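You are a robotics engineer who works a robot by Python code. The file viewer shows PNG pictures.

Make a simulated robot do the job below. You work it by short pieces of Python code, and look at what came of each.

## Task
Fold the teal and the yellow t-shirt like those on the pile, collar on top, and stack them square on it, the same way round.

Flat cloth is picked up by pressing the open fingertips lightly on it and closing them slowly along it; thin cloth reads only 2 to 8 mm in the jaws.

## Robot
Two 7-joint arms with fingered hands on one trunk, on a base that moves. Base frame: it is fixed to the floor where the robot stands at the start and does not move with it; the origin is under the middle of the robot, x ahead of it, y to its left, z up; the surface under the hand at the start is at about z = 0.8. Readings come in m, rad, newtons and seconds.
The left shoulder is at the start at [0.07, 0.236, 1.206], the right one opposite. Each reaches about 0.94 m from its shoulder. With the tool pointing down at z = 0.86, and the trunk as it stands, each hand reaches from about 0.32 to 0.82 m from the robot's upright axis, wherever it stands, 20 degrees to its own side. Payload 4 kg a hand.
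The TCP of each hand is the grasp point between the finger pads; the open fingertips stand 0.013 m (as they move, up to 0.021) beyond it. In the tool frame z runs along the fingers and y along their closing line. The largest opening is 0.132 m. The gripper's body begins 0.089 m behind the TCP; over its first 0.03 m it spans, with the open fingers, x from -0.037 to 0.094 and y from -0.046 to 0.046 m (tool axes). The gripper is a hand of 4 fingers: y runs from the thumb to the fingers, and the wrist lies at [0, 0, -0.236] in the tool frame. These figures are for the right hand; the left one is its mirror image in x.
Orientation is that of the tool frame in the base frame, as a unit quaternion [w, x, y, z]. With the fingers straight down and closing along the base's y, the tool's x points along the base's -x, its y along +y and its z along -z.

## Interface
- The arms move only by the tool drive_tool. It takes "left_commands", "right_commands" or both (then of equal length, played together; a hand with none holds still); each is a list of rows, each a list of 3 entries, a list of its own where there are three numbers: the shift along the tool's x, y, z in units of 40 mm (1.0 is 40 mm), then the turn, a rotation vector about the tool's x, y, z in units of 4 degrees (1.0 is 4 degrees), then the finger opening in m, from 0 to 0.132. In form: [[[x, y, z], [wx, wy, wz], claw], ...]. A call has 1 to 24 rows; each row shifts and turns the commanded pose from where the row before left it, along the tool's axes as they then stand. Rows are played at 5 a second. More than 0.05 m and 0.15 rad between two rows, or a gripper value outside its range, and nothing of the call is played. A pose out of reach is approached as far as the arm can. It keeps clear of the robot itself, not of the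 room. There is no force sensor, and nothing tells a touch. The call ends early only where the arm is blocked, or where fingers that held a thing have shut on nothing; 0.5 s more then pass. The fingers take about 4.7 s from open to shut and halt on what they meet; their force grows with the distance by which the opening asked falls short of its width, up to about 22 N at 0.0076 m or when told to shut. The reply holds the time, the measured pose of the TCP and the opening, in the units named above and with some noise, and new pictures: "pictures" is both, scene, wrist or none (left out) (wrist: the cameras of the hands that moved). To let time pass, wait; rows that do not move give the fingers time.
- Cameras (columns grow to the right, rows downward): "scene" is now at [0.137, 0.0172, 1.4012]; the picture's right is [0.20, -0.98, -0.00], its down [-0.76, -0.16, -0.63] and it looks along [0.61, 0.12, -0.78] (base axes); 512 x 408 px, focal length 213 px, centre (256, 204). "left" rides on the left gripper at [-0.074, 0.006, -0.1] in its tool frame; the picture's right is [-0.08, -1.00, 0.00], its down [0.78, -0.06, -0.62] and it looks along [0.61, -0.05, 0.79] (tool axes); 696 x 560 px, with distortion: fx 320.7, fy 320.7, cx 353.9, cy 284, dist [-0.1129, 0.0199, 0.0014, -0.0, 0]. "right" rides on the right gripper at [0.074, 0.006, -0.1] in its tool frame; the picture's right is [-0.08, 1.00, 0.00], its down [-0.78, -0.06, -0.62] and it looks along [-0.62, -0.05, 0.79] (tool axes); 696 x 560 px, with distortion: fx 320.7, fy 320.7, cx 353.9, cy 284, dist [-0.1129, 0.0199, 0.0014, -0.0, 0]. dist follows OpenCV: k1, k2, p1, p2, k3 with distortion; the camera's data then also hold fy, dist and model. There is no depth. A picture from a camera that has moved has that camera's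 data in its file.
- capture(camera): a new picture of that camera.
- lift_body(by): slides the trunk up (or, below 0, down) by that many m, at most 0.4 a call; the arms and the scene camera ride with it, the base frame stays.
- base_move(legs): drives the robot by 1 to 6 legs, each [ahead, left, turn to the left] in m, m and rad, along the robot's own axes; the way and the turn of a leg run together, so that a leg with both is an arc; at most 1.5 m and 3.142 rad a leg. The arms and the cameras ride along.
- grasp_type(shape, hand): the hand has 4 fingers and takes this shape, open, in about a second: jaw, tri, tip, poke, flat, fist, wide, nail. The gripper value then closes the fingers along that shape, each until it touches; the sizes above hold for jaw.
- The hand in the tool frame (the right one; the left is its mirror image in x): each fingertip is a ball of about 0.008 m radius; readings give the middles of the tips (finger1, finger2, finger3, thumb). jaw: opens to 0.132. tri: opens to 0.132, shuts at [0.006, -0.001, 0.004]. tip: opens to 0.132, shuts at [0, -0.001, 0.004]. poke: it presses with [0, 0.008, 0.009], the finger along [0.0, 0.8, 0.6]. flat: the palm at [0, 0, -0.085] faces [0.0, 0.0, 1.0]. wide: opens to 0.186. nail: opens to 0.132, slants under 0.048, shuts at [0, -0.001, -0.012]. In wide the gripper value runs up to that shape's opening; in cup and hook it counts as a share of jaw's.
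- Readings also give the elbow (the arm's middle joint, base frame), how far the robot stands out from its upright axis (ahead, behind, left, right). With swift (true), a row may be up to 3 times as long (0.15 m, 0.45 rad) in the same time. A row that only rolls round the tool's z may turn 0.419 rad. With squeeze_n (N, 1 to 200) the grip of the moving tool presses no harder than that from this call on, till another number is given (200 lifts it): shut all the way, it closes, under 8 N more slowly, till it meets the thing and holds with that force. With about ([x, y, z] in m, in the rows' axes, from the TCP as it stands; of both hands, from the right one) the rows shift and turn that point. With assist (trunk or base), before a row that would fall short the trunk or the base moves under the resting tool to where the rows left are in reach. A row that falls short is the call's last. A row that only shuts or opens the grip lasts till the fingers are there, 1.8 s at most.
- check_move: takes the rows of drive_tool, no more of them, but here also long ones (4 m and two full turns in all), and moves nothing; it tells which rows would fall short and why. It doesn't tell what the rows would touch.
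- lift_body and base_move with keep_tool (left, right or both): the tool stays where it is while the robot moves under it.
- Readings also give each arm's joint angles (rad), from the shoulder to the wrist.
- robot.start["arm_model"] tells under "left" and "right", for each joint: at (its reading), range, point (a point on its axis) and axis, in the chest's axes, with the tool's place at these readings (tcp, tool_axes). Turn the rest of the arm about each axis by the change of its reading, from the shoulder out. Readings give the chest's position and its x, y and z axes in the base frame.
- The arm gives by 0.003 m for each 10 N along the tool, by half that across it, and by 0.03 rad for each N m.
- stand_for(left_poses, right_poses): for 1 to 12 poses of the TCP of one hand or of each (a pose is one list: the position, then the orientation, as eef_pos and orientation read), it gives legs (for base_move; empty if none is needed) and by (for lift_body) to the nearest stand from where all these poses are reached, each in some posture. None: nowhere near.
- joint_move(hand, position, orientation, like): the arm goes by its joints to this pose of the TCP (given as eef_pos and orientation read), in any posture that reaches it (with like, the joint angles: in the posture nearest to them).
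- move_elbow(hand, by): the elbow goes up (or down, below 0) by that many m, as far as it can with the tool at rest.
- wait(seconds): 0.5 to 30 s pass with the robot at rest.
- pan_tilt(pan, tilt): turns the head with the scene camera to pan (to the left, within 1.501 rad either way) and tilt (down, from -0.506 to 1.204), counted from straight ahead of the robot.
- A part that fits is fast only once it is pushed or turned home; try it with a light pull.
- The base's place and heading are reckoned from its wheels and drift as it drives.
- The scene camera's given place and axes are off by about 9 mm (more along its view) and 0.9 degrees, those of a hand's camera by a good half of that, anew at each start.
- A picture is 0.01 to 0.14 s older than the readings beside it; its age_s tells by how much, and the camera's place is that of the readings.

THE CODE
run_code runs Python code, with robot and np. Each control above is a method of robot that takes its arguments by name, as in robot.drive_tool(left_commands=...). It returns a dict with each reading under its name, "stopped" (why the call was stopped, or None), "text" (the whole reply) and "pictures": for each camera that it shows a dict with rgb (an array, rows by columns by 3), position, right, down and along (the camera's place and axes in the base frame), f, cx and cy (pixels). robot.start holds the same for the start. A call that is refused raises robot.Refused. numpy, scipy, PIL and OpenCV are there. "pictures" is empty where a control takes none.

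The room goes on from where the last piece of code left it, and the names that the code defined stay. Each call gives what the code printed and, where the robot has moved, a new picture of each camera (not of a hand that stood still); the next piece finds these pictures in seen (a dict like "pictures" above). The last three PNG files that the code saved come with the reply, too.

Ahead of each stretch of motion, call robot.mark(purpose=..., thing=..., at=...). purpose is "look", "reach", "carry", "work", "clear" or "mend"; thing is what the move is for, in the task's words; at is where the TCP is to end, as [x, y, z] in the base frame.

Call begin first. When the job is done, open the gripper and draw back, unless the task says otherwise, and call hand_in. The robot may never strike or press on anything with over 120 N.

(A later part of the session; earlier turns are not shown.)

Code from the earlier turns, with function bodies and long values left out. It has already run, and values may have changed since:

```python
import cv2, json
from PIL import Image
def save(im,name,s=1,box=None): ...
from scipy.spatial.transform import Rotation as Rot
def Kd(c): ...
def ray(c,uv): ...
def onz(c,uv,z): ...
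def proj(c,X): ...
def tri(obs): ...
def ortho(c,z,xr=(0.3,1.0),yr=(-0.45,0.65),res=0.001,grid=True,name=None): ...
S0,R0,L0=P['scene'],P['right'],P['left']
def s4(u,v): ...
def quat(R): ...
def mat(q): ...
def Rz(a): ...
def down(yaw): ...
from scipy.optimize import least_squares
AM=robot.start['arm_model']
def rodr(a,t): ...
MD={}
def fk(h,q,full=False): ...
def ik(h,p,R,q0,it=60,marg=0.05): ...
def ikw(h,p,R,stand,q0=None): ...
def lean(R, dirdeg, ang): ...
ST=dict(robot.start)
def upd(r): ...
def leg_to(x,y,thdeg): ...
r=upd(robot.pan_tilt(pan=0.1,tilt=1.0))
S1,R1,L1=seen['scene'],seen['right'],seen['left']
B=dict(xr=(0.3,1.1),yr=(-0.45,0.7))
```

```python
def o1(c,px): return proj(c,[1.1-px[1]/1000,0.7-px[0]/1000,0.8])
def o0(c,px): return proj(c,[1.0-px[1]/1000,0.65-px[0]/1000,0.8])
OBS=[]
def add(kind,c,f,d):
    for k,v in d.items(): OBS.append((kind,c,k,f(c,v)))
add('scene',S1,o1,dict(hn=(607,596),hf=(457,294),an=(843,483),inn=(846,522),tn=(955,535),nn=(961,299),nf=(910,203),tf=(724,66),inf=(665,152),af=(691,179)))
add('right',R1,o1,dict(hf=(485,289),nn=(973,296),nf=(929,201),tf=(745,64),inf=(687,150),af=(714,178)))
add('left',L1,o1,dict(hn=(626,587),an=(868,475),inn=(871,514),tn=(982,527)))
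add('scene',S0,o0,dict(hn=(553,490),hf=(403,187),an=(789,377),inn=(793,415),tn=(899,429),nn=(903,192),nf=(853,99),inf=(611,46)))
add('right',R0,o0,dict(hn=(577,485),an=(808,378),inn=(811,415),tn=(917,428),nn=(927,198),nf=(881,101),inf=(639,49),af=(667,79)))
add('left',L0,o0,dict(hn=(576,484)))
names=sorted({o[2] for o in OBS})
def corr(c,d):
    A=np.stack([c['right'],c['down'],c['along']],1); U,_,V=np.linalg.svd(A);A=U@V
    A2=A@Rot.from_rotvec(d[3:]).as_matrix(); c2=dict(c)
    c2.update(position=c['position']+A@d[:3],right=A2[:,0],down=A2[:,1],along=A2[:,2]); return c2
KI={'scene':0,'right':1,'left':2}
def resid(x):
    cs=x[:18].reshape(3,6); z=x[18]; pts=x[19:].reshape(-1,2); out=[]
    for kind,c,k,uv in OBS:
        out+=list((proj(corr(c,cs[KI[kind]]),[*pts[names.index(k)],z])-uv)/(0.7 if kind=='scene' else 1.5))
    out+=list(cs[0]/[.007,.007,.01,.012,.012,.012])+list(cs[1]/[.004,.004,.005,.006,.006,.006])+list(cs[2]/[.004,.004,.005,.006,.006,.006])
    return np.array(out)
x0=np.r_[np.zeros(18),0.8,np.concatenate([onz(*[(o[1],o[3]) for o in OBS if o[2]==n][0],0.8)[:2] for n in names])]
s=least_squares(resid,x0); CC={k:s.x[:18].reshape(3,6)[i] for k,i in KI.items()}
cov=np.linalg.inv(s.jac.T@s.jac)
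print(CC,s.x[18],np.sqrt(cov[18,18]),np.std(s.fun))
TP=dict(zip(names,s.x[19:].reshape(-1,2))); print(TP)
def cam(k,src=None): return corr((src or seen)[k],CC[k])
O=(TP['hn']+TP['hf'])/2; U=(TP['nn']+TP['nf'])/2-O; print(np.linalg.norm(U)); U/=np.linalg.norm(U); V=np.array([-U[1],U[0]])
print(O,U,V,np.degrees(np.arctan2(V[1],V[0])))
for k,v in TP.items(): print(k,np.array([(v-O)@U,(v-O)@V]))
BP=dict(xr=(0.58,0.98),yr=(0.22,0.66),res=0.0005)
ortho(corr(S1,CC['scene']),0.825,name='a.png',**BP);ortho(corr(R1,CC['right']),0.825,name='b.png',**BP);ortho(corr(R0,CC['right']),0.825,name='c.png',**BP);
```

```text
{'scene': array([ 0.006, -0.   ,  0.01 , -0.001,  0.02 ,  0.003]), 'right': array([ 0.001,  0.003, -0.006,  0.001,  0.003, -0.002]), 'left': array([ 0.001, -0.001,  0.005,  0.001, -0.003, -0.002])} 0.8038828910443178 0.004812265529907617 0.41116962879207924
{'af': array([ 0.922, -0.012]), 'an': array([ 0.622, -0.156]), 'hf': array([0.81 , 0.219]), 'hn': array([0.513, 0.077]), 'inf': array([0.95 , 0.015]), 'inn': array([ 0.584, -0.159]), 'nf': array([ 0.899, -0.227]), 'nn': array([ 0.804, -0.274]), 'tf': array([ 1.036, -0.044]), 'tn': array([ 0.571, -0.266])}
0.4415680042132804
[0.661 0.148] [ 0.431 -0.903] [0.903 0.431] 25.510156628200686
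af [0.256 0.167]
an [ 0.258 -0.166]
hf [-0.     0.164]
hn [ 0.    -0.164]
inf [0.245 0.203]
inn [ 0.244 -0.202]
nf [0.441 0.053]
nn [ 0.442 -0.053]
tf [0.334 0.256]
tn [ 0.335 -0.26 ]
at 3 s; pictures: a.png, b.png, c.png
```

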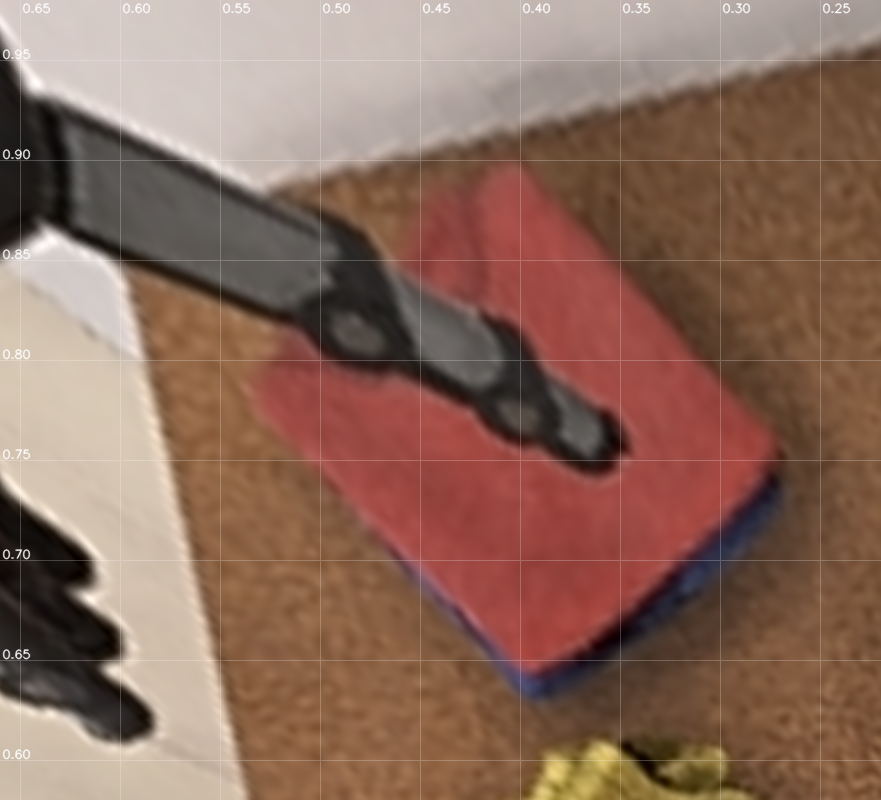

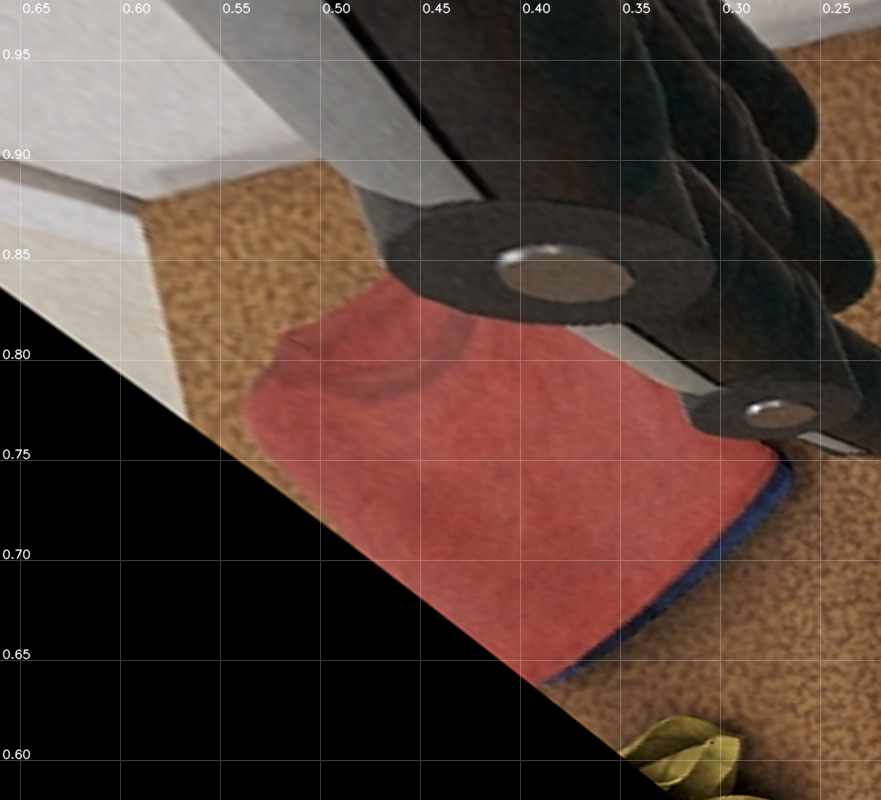

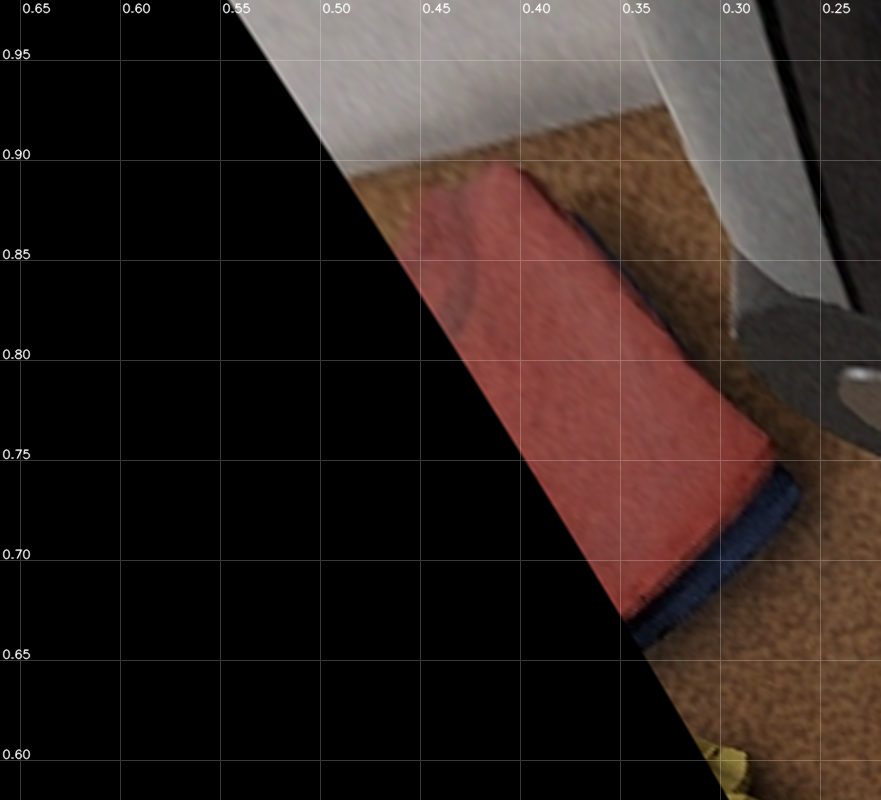

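```python
CMD={}
def sync(hs=('left','right')):
    for h in hs:
        w=CMD[h][2] if h in CMD else 0.132
        CMD[h]=(np.array(ST[h+'_eef_pos'],float),mat(ST[h+'_orientation']),w)
sync()
def slerp(Ra,Rb,t): return Ra@Rot.from_rotvec(t*Rot.from_matrix(Ra.T@Rb).as_rotvec()).as_matrix()
def ease(t,k=0.7): return (1-k)*t+k*(3*t*t-2*t**3)
def seg(a,p,R=None,w=None,n=8,via=None,k=0.7,wfast=False):
    if isinstance(a,str): a=CMD[a]
    p0,R0,w0=a; p=p0 if p is None else np.array(p,float); R=R0 if R is None else R; w=w0 if w is None else w
    out=[]
    for i in range(1,n+1):
        t=ease(i/n,k)
        pts=[p0]+([np.array(v,float) for v in via] if via is not None else [])+[p]
        while len(pts)>1: pts=[(1-t)*x+t*y for x,y in zip(pts[:-1],pts[1:])]
        out.append((pts[0],slerp(R0,R,t),w if wfast else w0+(w-w0)*i/n))
    return out
def rows(h,path,a=None):
    p,R,_=a or CMD[h]; out=[]
    for p2,R2,w in path:
        out.append([(R.T@(p2-p)/0.04).tolist(),(np.degrees(Rot.from_matrix(R.T@R2).as_rotvec())/4).tolist(),float(np.clip(w,0,0.132))]); p,R=p2,R2
    return out
def pad(L,R):
    if L and R:
        n=max(len(L),len(R)); L=L+[L[-1]]*(n-len(L)); R=R+[R[-1]]*(n-len(R))
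    return L,R
def chk(L=None,R=None):
    L,R=pad(L,R); kw={}
    for h,p in (('left',L),('right',R)):
        if p:
            if len(p)>24: p=[p[i] for i in np.linspace(0,len(p)-1,24).round().astype(int)]
            kw[h+'_commands']=rows(h,p)
    print(robot.check_move(**kw)['text'])
def status(hs=('left','right')):
    for h in hs:
        p=np.array(ST[h+'_eef_pos']); Rm=mat(ST[h+'_orientation'])
        print(h,'p',np.round(p,4).tolist(),'err mm',np.round((p-CMD[h][0])*1000,1),'rot',np.round(np.degrees(Rot.from_matrix(Rm@CMD[h][1].T).as_rotvec()),1),'w',ST[h+'_grip_width'],'q',np.round(ST[h+'_joint angles'],2))
        print('    tips',ST[h+'_fingertips'])
def go(L=None,R=None,quiet=False,**kw):
    L,R=pad(L,R); n=len(L or R); lim=3 if kw.get('swift') else 1
    for h,p in (('left',L),('right',R)):
        if p:
            rr=rows(h,p); a=max(np.linalg.norm(x[0]) for x in rr)*0.04; b=np.radians(max(np.linalg.norm(x[1]) for x in rr)*4)
            assert a<=0.0499*lim and b<=0.1499*lim,(h,a,b)
    m=int(np.ceil(n/24)); cuts=np.linspace(0,n,m+1).round().astype(int)
    for i,j in zip(cuts[:-1],cuts[1:]):
        k2=dict(kw)
        if L: k2['left_commands']=rows('left',L[i:j])
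        if R: k2['right_commands']=rows('right',R[i:j])
        r=upd(robot.drive_tool(**k2))
        if L: CMD['left']=L[j-1]
        if R: CMD['right']=R[j-1]
        if r.get('stopped'):
            print(r['text']); status(); raise RuntimeError('stopped')
    if not quiet: status([h for h,p in (('left',L),('right',R)) if p])
    return r
def W(u,v,z): return np.r_[O+u*U+v*V,z]
TH=25.5
gl=W(0.045,-0.147,0.85); gr=W(0.318,-0.213,0.85)
Lp=seg('left',gl,down(TH),0.044,n=14,via=[gl+[0,0.03,0.13]],wfast=True); Rp=seg('right',gr,down(TH),0.044,n=14,via=[gr+[0.02,0,0.15]],wfast=True)
chk(Lp,Rp)
robot.mark(purpose='reach',thing='teal t-shirt, near hem corner and sleeve',at=gr.tolist())
for h in('left','right'): r=upd(robot.grasp_type(shape='tip',hand=h))
print(ST['left_fingertips'],ST['right_fingertips'])
r=go(Lp,Rp)
```

```text
every row is in reach
left fingertips at the last pose, as now bent (base frame): [[0.536, 0.12, 0.846], [0.515, 0.11, 0.846], [0.494, 0.1, 0.846], [0.58, -0.026, 0.847]]
right fingertips at the last pose, as now bent (base frame): [[0.553, -0.175, 0.845], [0.574, -0.165, 0.845], [0.594, -0.155, 0.845], [0.638, -0.299, 0.846]]
[[-0.0233, 0.1005, -0.0111], [0.0004, 0.074, 0.0041], [0.0229, 0.1014, -0.0105], [-0.0007, -0.0762, 0.0035]] [[0.022, 0.0999, -0.0107], [-0.0001, 0.0741, 0.0053], [-0.0227, 0.1002, -0.0105], [0.0002, -0.0762, 0.004]]
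left p [0.5472, 0.0433, 0.8503] err mm [-0.9 -0.6  0.3] rot [-0.1  0.1  0. ] w 0.0441 q [ 1.97  0.1  -2.13  2.1  -0.94  0.11 -1.15]
    tips [[-0.0227, 0.1028, -0.0121], [0.0, 0.0296, 0.0049], [0.023, 0.1028, -0.0117], [0.0008, -0.0307, 0.0036]]
right p [0.6062, -0.2312, 0.8506] err mm [ 0.  -0.3  0.6] rot [0.1 0.2 0. ] w 0.0441 q [ 1.97  1.04 -2.23  2.48 -1.22 -0.11  1.28]
    tips [[0.0236, 0.1019, -0.0125], [-0.0002, 0.0305, 0.0051], [-0.0219, 0.1017, -0.0117], [0.0, -0.0306, 0.0028]]
at 9 s; pictures: scene, right, left
```

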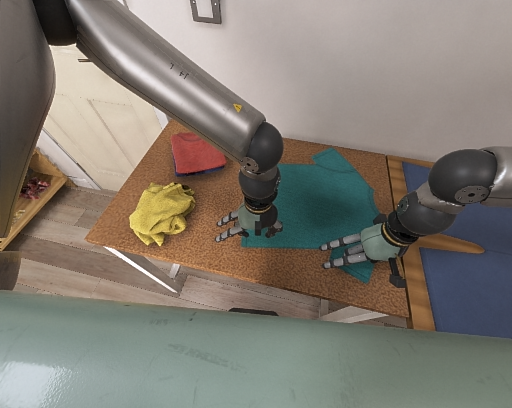

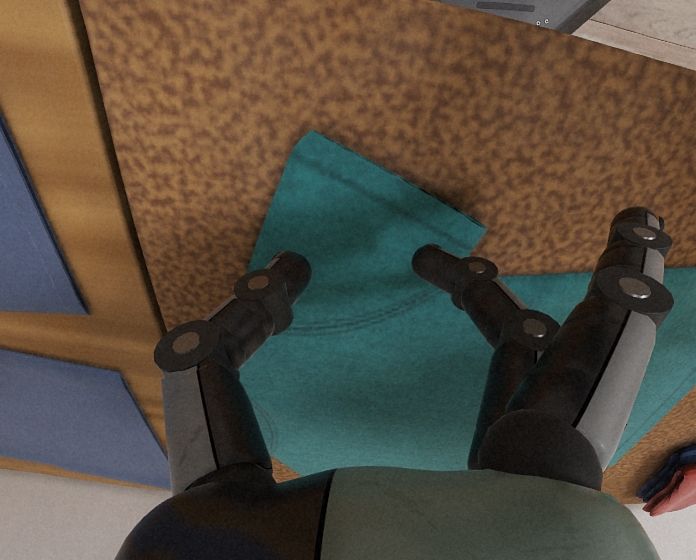

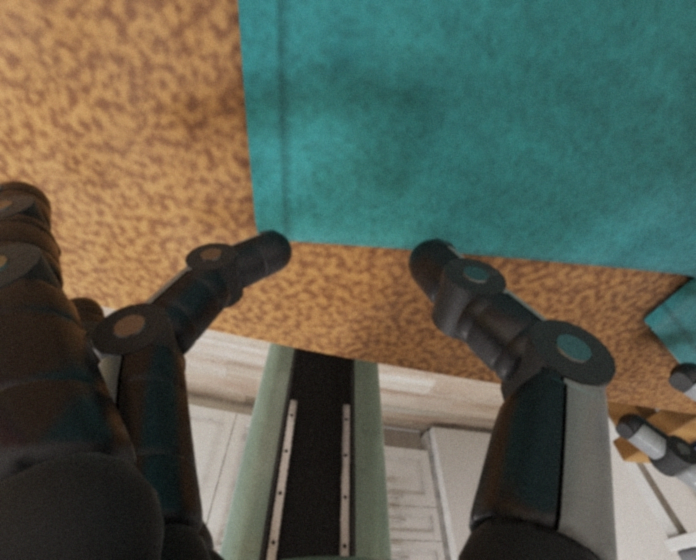

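```python
S2,R2,L2=seen['scene'],seen['right'],seen['left']
OBS+=[('right',R2,'tn',np.array([312,129.5])),('right',R2,'inn',np.array([488,229.])),('left',L2,'inn',np.array([643,320.]))]
s=least_squares(resid,s.x); CC={k:s.x[:18].reshape(3,6)[i] for k,i in KI.items()}
cov=np.linalg.inv(s.jac.T@s.jac)
print(CC,s.x[18],np.sqrt(cov[18,18]),np.std(s.fun)); TP=dict(zip(names,s.x[19:].reshape(-1,2))); print(TP)
def tipsw(h): return np.array(ST[h+'_eef_pos'])+np.array(ST[h+'_fingertips'])@mat(ST[h+'_orientation']).T
def showtips(k,h,name,s=2):
    c=cam(k); im=cv2.resize(c['rgb'],None,fx=s,fy=s,interpolation=cv2.INTER_CUBIC)
    for t in tipsw(h):
        uv=proj(c,t); rad=c['f']*0.008/((t-c['position'])@c['along'])
        cv2.circle(im,tuple(np.round((uv+.5)*s).astype(int).tolist()),int(rad*s),(255,0,0),1)
        t2=t.copy();t2[2]=0.802; cv2.circle(im,tuple(np.round((proj(c,t2)+.5)*s).astype(int).tolist()),4,(255,255,0),-1)
    Image.fromarray(im).save(name)
showtips('left','left','a.png');showtips('right','right','b.png')
save(S2['rgb'],'c.png',7,(120,115,245,255))
```

```text
{'scene': array([ 0.006, -0.001,  0.01 ,  0.   ,  0.02 ,  0.003]), 'right': array([ 0.001,  0.004, -0.007,  0.001,  0.005, -0.001]), 'left': array([-0.   , -0.001,  0.007,  0.001,  0.001,  0.001])} 0.8054472409922343 0.0032608525257452484 0.4406524836071347
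{'af': array([ 0.922, -0.011]), 'an': array([ 0.622, -0.155]), 'hf': array([0.809, 0.219]), 'hn': array([0.513, 0.078]), 'inf': array([0.95 , 0.015]), 'inn': array([ 0.584, -0.159]), 'nf': array([ 0.899, -0.226]), 'nn': array([ 0.804, -0.273]), 'tf': array([ 1.036, -0.043]), 'tn': array([ 0.571, -0.264])}
at 9 s; pictures: a.png, b.png, c.png
```

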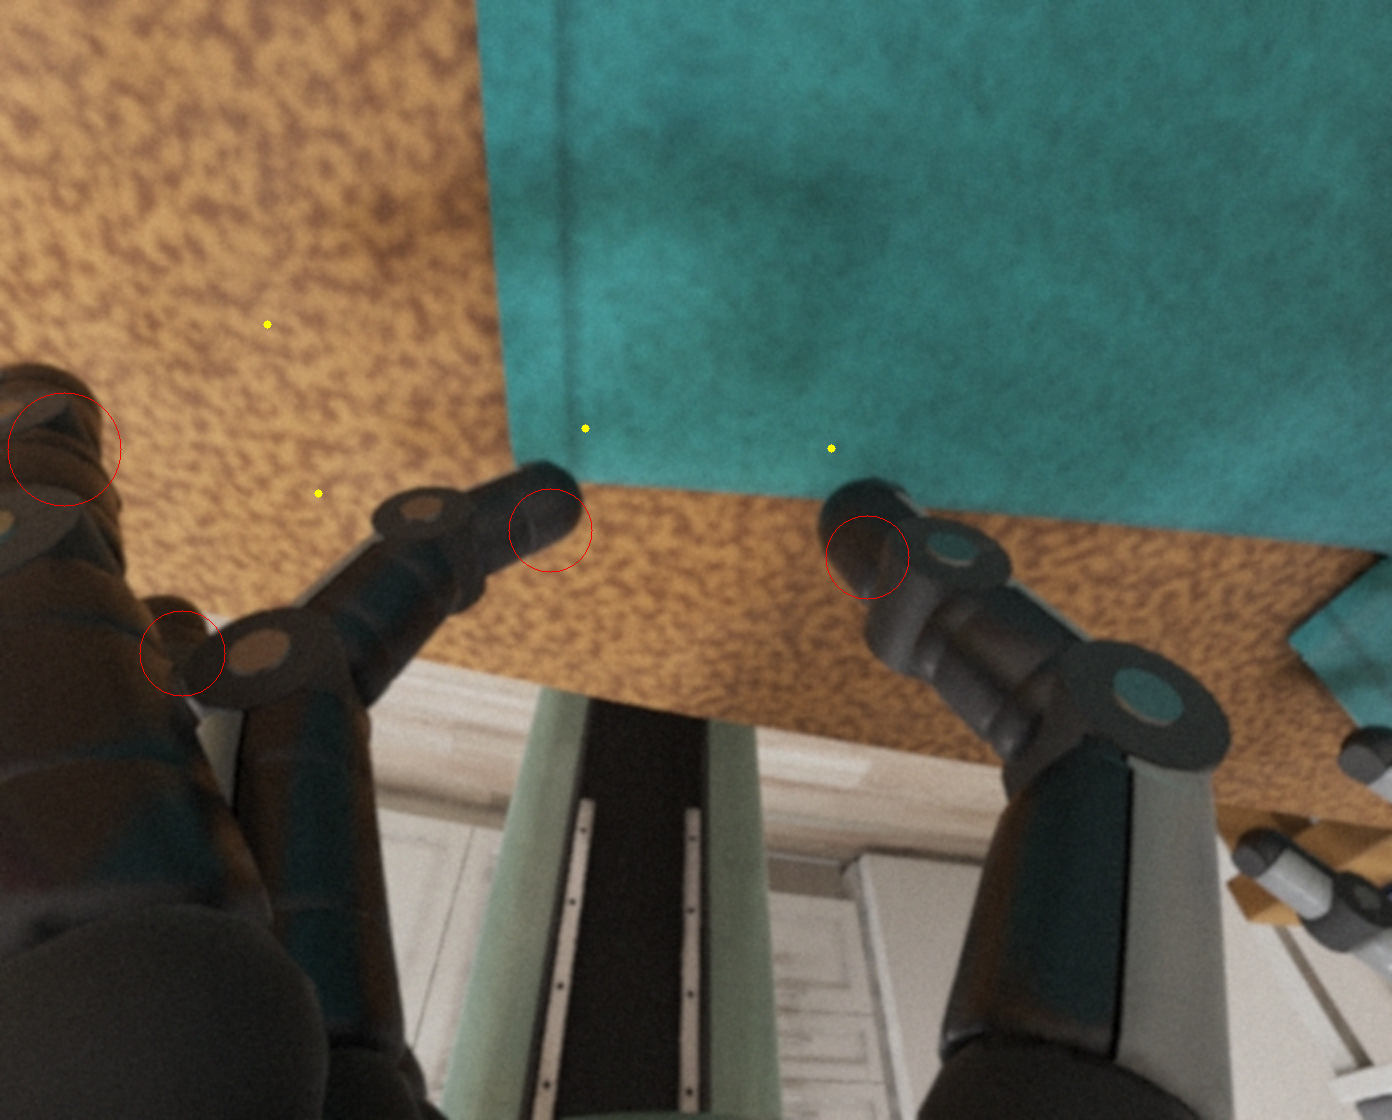

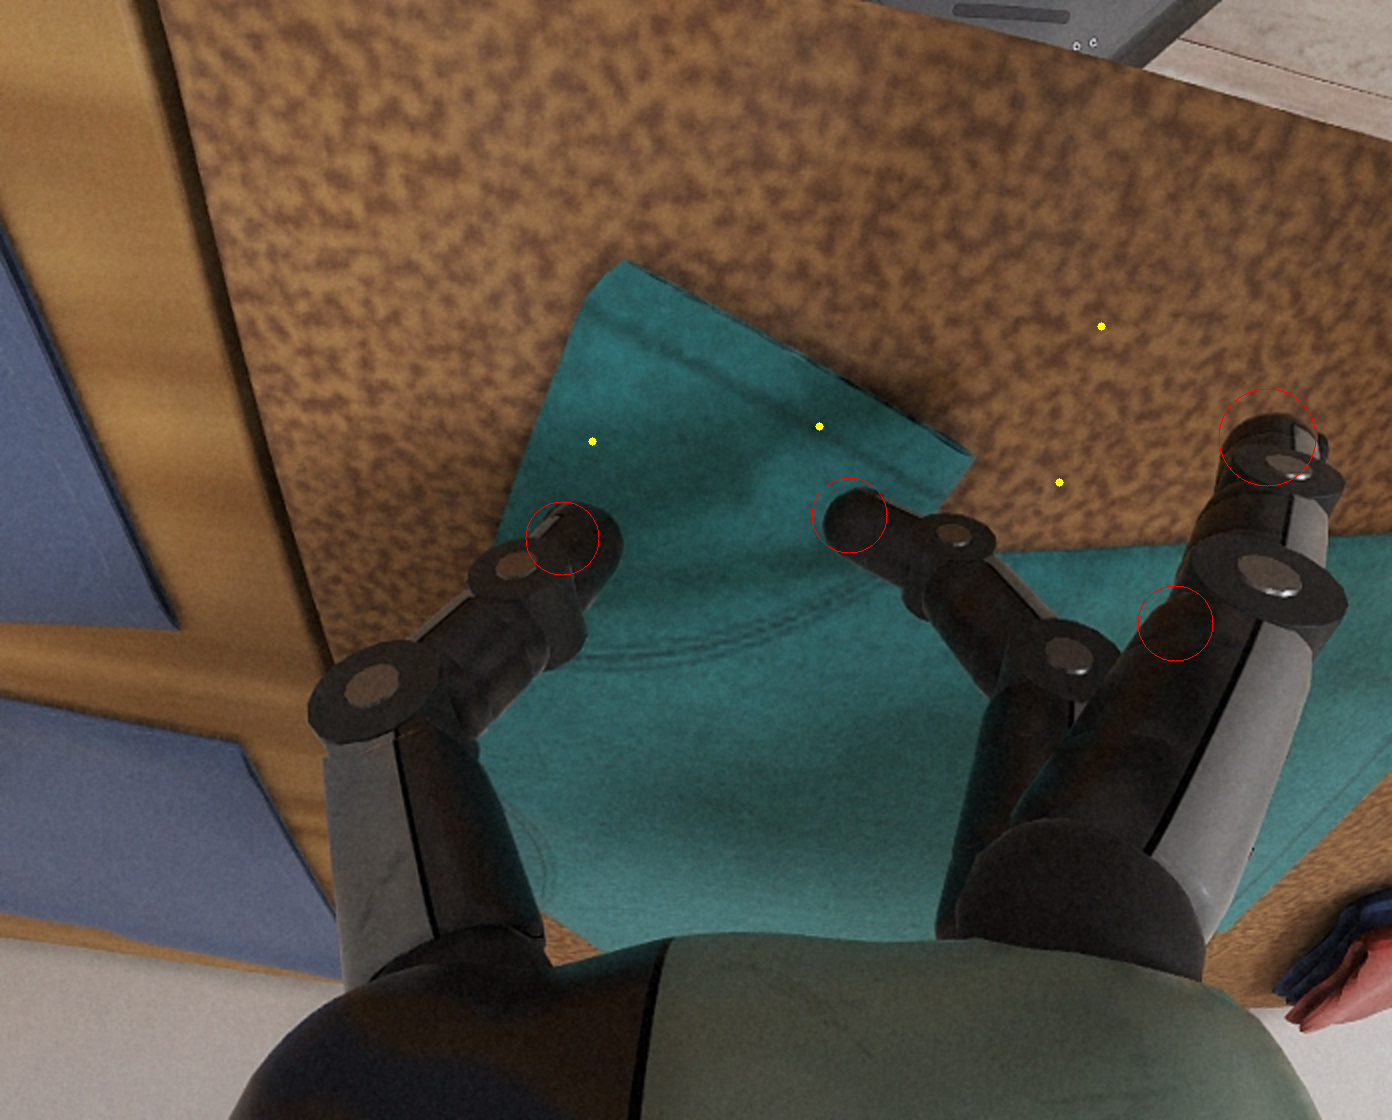

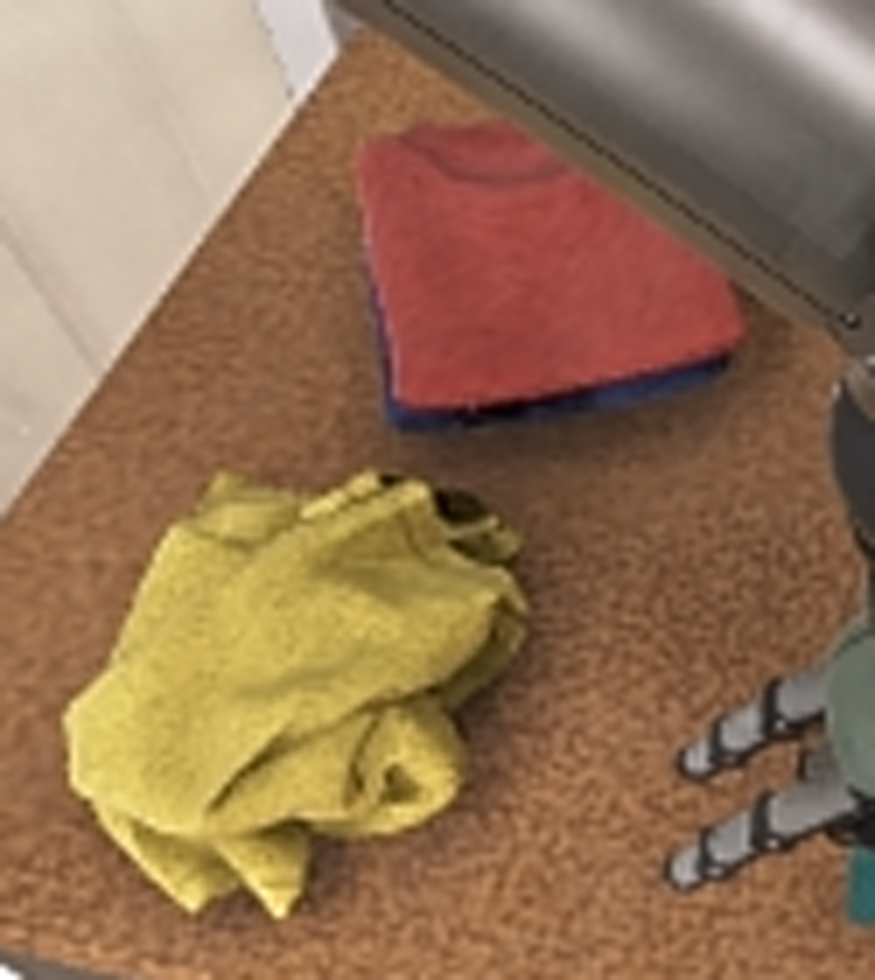

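```python
def tw(rd,h): return np.array(rd[h+'_eef_pos'])+np.array(rd[h+'_fingertips'])@mat(rd[h+'_orientation']).T
FO=[('left',L2,tw(ST,'left')[1],(272,248)),('left',L2,tw(ST,'left')[3],(432,261)),('right',R2,tw(ST,'right')[1],(429.5,261)),('right',R2,tw(ST,'right')[3],(291,271))]
t=tw(robot.start,'left'); FO+=[('left',L0,t[0],(134,188)),('left',L0,t[1],(155,245)),('left',L0,t[2],(171,291)),('left',L0,t[3],(543,272))]
t=tw(robot.start,'right'); FO+=[('right',R0,t[0],(545,213)),('right',R0,t[1],(529,258)),('right',R0,t[2],(516,297)),('right',R0,t[3],(196,279))]
def resid2(x):
    cs=x[:18].reshape(3,6); out=list(resid(x))
    for kind,c,X,uv in FO: out+=list((proj(corr(c,cs[KI[kind]]),X)-uv)/2.5)
    return np.array(out)
s=least_squares(resid2,s.x); CC={k:s.x[:18].reshape(3,6)[i] for k,i in KI.items()}
cov=np.linalg.inv(s.jac.T@s.jac)
print(CC,s.x[18],np.sqrt(cov[18,18]),np.std(s.fun),s.fun[-24:]); TP=dict(zip(names,s.x[19:].reshape(-1,2))); print(TP)
O=(TP['hn']+TP['hf'])/2; U=(TP['nn']+TP['nf'])/2-O; U/=np.linalg.norm(U); V=np.array([-U[1],U[0]])
for k,v in TP.items(): print(k,np.array([(v-O)@U,(v-O)@V]))
```

```text
{'scene': array([0.005, 0.003, 0.006, 0.   , 0.023, 0.002]), 'right': array([-0.003,  0.001, -0.01 , -0.003,  0.004, -0.004]), 'left': array([ 0.   ,  0.004,  0.01 ,  0.005,  0.004, -0.001])} 0.8055821854248808 0.001127369933881225 0.6319083817718161 [-0.564  0.914  0.041  1.468  0.224  1.107 -0.717  1.467  1.219 -1.34  -0.698  0.834  0.048 -0.215 -0.915 -0.124 -1.142 -2.102  0.001 -0.166 -0.085  0.096
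  0.852  0.   ]
{'af': array([ 0.921, -0.015]), 'an': array([ 0.619, -0.159]), 'hf': array([0.807, 0.216]), 'hn': array([0.509, 0.075]), 'inf': array([0.949, 0.012]), 'inn': array([ 0.582, -0.164]), 'nf': array([ 0.898, -0.231]), 'nn': array([ 0.803, -0.278]), 'tf': array([ 1.036, -0.047]), 'tn': array([ 0.569, -0.269])}
af [0.258 0.167]
an [ 0.258 -0.167]
hf [0.001 0.165]
hn [-0.001 -0.165]
inf [0.246 0.204]
inn [ 0.245 -0.203]
nf [0.443 0.053]
nn [ 0.444 -0.053]
tf [0.337 0.257]
tn [ 0.335 -0.26 ]
at 9 s; pictures: none, as the robot has not moved
```

```python
robot.mark(purpose='reach',thing='teal t-shirt, near hem corner and sleeve',at=W(0.318,-0.213,0.815).tolist())
r=go(seg('left',W(0.043,-0.148,0.8165),n=5),seg('right',W(0.318,-0.213,0.8165),n=5))
```

```text
left p [0.5427, 0.0419, 0.8182] err mm [-0.9 -0.6  1.7] rot [-0.1  0.1  0. ] w 0.0441 q [ 1.9   0.07 -2.17  2.07 -0.91  0.04 -1.16]
    tips [[-0.0227, 0.1028, -0.0121], [0.0, 0.0296, 0.0049], [0.023, 0.1028, -0.0117], [0.0008, -0.0307, 0.0036]]
right p [0.6041, -0.2342, 0.8168] err mm [-0.  -0.7  0.3] rot [0.1 0.2 0. ] w 0.0441 q [ 1.82  1.05 -2.2   2.43 -1.2  -0.22  1.23]
    tips [[0.0236, 0.1019, -0.0125], [-0.0002, 0.0305, 0.0051], [-0.0219, 0.1017, -0.0117], [0.0, -0.0306, 0.0028]]
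at 10 s; pictures: scene, right, left
```

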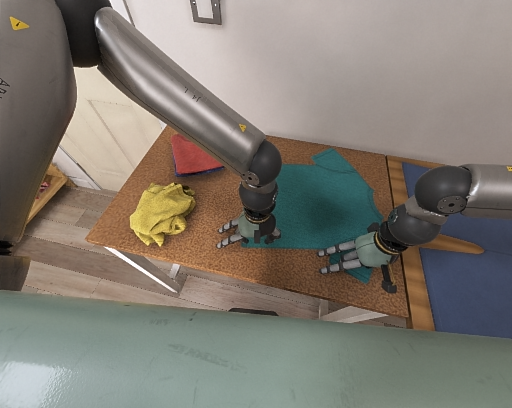

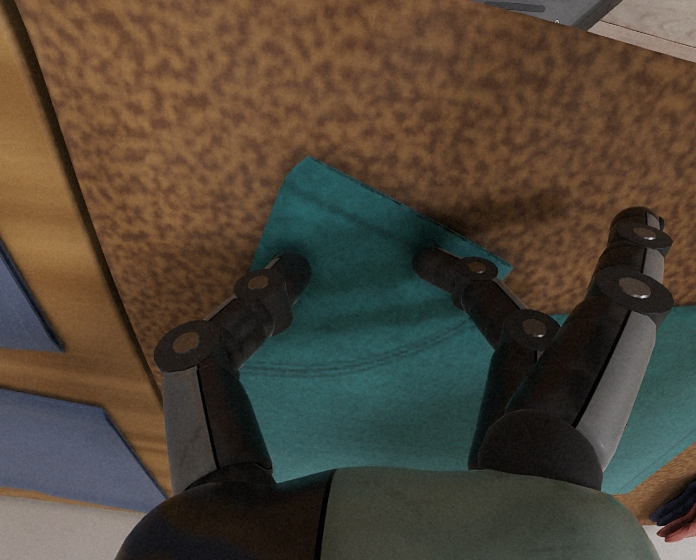

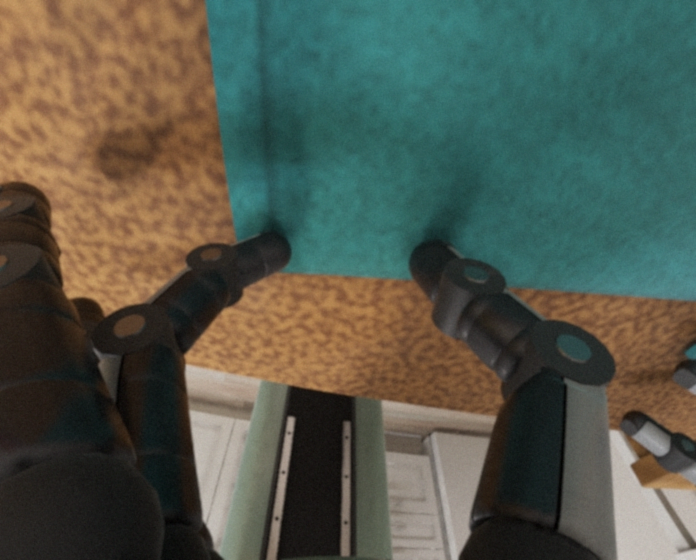

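```python
r=go(seg('left',W(0.043,-0.148,0.8135),n=2),seg('right',W(0.318,-0.213,0.813),n=2))
```

```text
left p [0.5429, 0.0421, 0.8169] err mm [-0.7 -0.4  3.4] rot [0.1 0.1 0.2] w 0.0445 q [ 1.9   0.07 -2.17  2.06 -0.92  0.04 -1.16]
    tips [[-0.0227, 0.1028, -0.0121], [0.0, 0.0296, 0.0049], [0.023, 0.1028, -0.0117], [0.0008, -0.0307, 0.0036]]
right p [0.6039, -0.234, 0.8149] err mm [-0.2 -0.5  1.9] rot [0.1 0.2 0. ] w 0.0445 q [ 1.81  1.04 -2.2   2.42 -1.19 -0.23  1.23]
    tips [[0.0236, 0.1019, -0.0125], [-0.0002, 0.0305, 0.0051], [-0.0219, 0.1017, -0.0117], [0.0, -0.0306, 0.0028]]
at 11 s; pictures: scene
```

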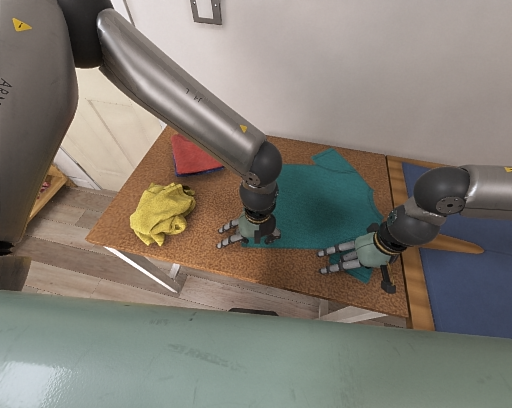

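```python
robot.mark(purpose='work',thing='teal t-shirt, pinch near side',at=W(0.301,-0.213,0.813).tolist())
Lp=seg('left',W(0.060,-0.148,0.8145),w=0,n=8,k=0); Rp=seg('right',W(0.301,-0.213,0.813),w=0,n=8,k=0)
r=go(Lp+[Lp[-1]]*2,Rp+[Rp[-1]]*2)
```

```text
left p [0.5498, 0.0269, 0.8161] err mm [-1.2 -0.3  1.6] rot [-0.1  0.1  0. ] w 0.0129 q [ 1.89  0.03 -2.16  2.03 -0.92  0.05 -1.15]
    tips [[-0.024, 0.0778, 0.0045], [0.0001, 0.0044, 0.0006], [0.0232, 0.0779, 0.0049], [0.0001, -0.0123, 0.0016]]
right p [0.596, -0.2181, 0.8155] err mm [-0.8  0.1  2.5] rot [0.1 0.2 0.2] w 0.0186 q [ 1.79  0.98 -2.18  2.44 -1.19 -0.23  1.3 ]
    tips [[0.0236, 0.1019, -0.0125], [0.0002, 0.0054, 0.0061], [-0.0219, 0.1017, -0.0117], [0.0009, -0.0327, 0.0046]]
at 14 s; pictures: scene, right, left
```

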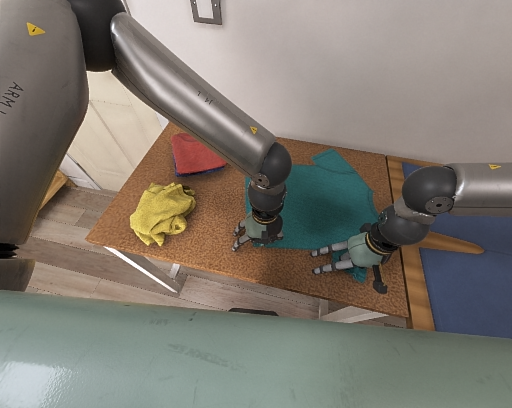

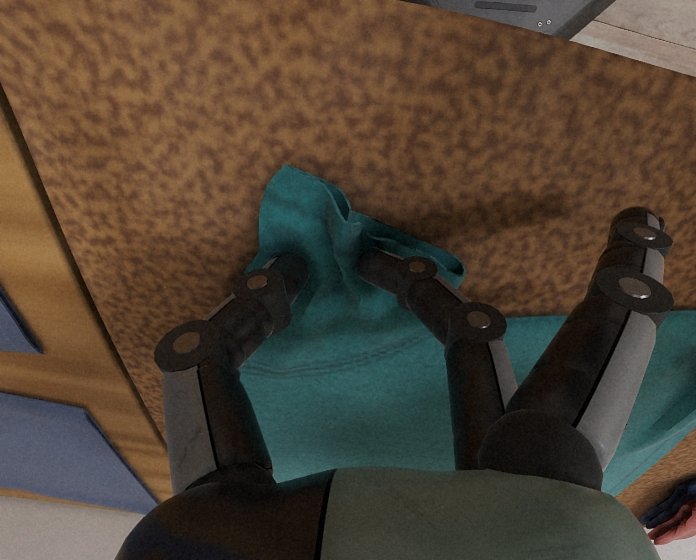

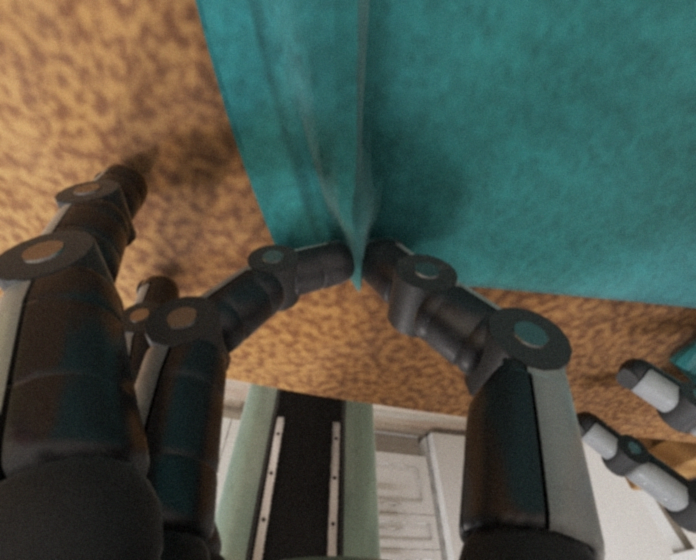

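```python
Rp=seg('right',W(0.301,-0.213,0.815),w=0,n=2,k=0)
r=go(None,Rp+[Rp[-1]]*3); status(['left'])
```

```text
right p [0.5959, -0.2184, 0.8158] err mm [-0.9 -0.2  0.8] rot [0.2 0.3 0. ] w 0.0084 q [ 1.79  0.98 -2.18  2.44 -1.19 -0.23  1.3 ]
    tips [[0.0234, 0.0803, 0.0027], [-0.0002, -0.0088, -0.0003], [-0.0237, 0.0804, 0.0026], [-0.0001, -0.0244, 0.0025]]
left p [0.5498, 0.0267, 0.8161] err mm [-1.2 -0.5  1.6] rot [-0.2  0.2  0. ] w 0.0129 q [ 1.89  0.03 -2.16  2.03 -0.92  0.05 -1.15]
    tips [[-0.024, 0.0778, 0.0045], [0.0001, 0.0044, 0.0006], [0.0232, 0.0779, 0.0049], [0.0001, -0.0123, 0.0016]]
at 16 s; pictures: scene, right
```

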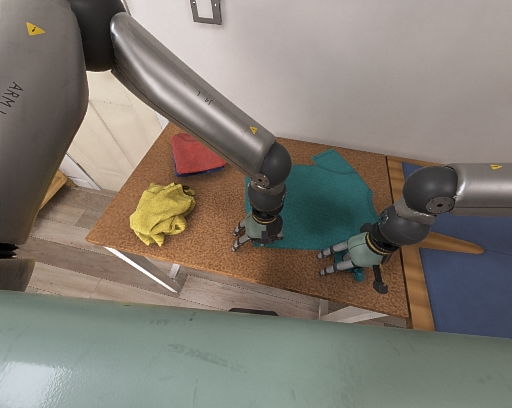

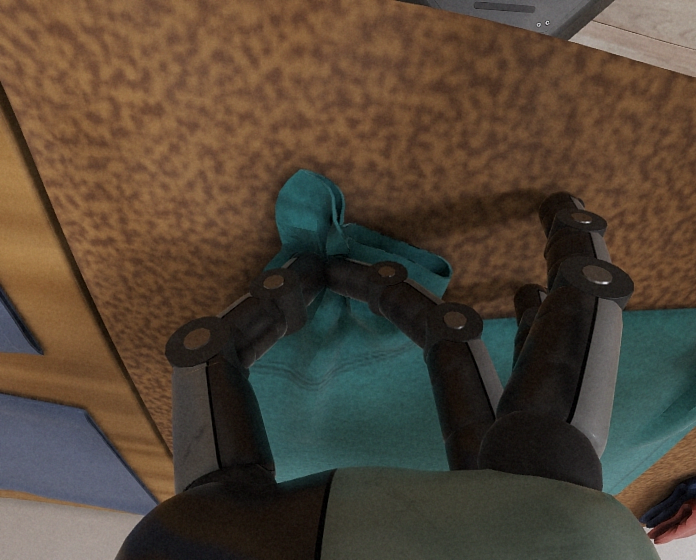

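```python
def arc(u0,u1,v0,vf,z0,z1,R0,R1,w,n,hk=0.8,dv=0.0,k=0.5):
    r=vf-v0; out=[]
    for i in range(1,n+1):
        t=ease(i/n,k); ph=np.pi*t
        out.append((W(u0+(u1-u0)*min(1,2*t),vf-r*np.cos(ph)+dv*t,z0+(z1-z0)*t+hk*abs(r)*np.sin(ph)),slerp(R0,R1,t),w))
    return out
Rb=lean(down(TH),TH+180,22)
AL=arc(0.060,0.060,-0.148,-0.085,0.816,0.830,down(TH),Rb,0,16,dv=-0.008)
AR=arc(0.301,0.283,-0.213,-0.085,0.816,0.834,down(TH),Rb,0,16,dv=-0.008)
chk(AL,AR)
robot.mark(purpose='work',thing='teal t-shirt, fold near side in',at=AR[-1][0].tolist())
r=go(AL[:8],AR[:8])
```

```text
every row is in reach
left fingertips at the last pose, as now bent (base frame): [[0.641, 0.156, 0.818], [0.654, 0.082, 0.831], [0.602, 0.138, 0.836], [0.661, 0.065, 0.829]]
right fingertips at the last pose, as now bent (base frame): [[0.757, -0.033, 0.84], [0.816, -0.103, 0.835], [0.796, -0.014, 0.823], [0.821, -0.117, 0.832]]
left p [0.6027, 0.0522, 0.8748] err mm [-1.4 -0.6  1.4] rot [ 0.1 -0.3  0. ] w 0.011 q [ 1.98  0.09 -2.15  1.79 -0.93  0.47 -1.4 ]
    tips [[-0.024, 0.0778, 0.0045], [0.0002, 0.0043, 0.0012], [0.0232, 0.0779, 0.0049], [0.0001, -0.0123, 0.0016]]
right p [0.7004, -0.1491, 0.9289] err mm [-0.3 -0.9  1.5] rot [ 0.3 -0.2  0.1] w 0.0084 q [ 2.07  0.69 -2.15  1.96 -1.28  0.43  1.12]
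    tips [[0.0228, 0.0774, 0.0037], [-0.0002, -0.0088, -0.0003], [-0.0226, 0.0775, 0.0033], [-0.0001, -0.0244, 0.0025]]
at 18 s; pictures: scene, right, left
```

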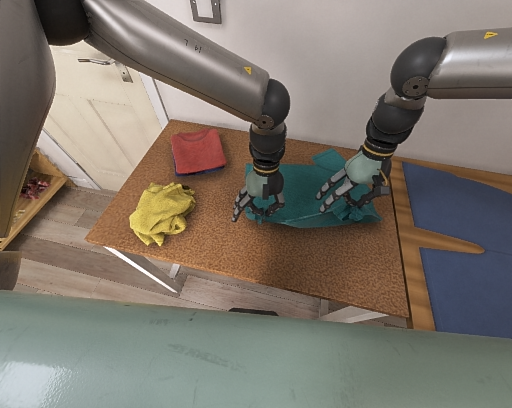

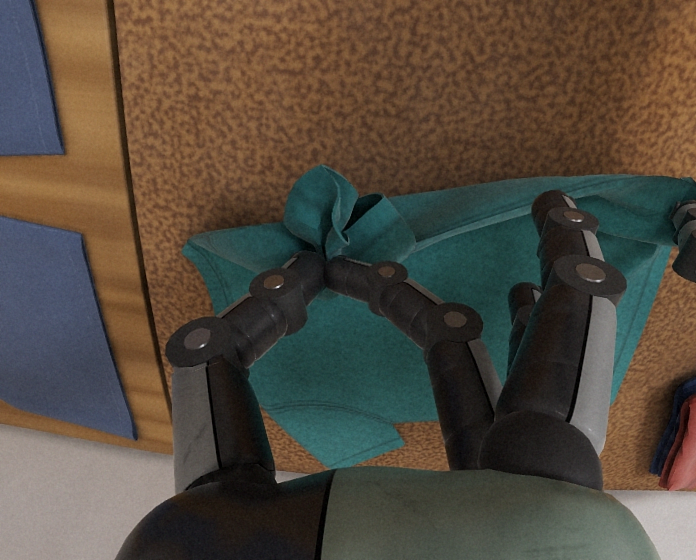

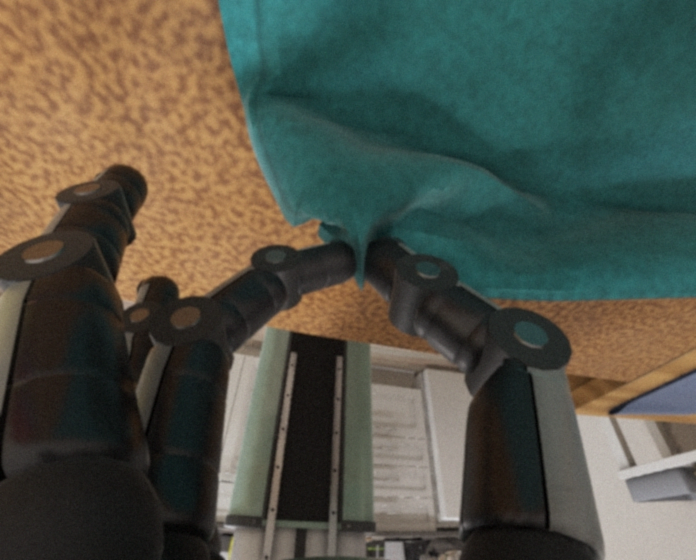

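```python
def orthoS(c,z,ur=(-0.1,0.52),vr=(-0.28,0.28),res=0.0006,name=None,marks=(),OO=None,UU=None):
    o=O if OO is None else OO; Uu=U if UU is None else UU; Vv=np.array([-Uu[1],Uu[0]])
    us=np.arange(ur[0],ur[1],res); vs=np.arange(vr[1],vr[0],-res); A,Bv=np.meshgrid(us,vs)
    X=np.concatenate([o+A[...,None]*Uu+Bv[...,None]*Vv,np.full(A.shape+(1,),z)],-1)
    uv=proj(c,X).astype(np.float32); im=np.ascontiguousarray(cv2.remap(c['rgb'],uv[...,0],uv[...,1],cv2.INTER_CUBIC))
    im=(255*(im/255.)**0.8).astype(np.uint8)
    ov=im.copy(); gu=np.arange(np.ceil(ur[0]*20)/20,ur[1],0.05); gv=np.arange(np.ceil(vr[0]*20)/20,vr[1],0.05)
    for u in gu: q=int(round((u-ur[0])/res)); cv2.line(ov,(q,0),(q,im.shape[0]),(255,255,255),1)
    for v in gv: q=int(round((vr[1]-v)/res)); cv2.line(ov,(0,q),(im.shape[1],q),(255,255,255),1)
    im=cv2.addWeighted(im,0.8,ov,0.2,0)
    for u in gu: cv2.putText(im,'%.2f'%u,(int((u-ur[0])/res)+2,12),0,0.4,(255,255,255),1,cv2.LINE_AA)
    for v in gv: cv2.putText(im,'%.2f'%v,(2,int((vr[1]-v)/res)-2),0,0.4,(255,255,255),1,cv2.LINE_AA)
    for m in marks: cv2.circle(im,(int((m[0]-ur[0])/res),int((vr[1]-m[1])/res)),4,(255,0,0),-1)
    if name: Image.fromarray(im).save(name)
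    return im
orthoS(cam('scene'),0.805,name='a.png');orthoS(cam('right'),0.805,name='b.png');orthoS(cam('left'),0.805,name='c.png');
```

```text
at 18 s; pictures: a.png, b.png, c.png
```

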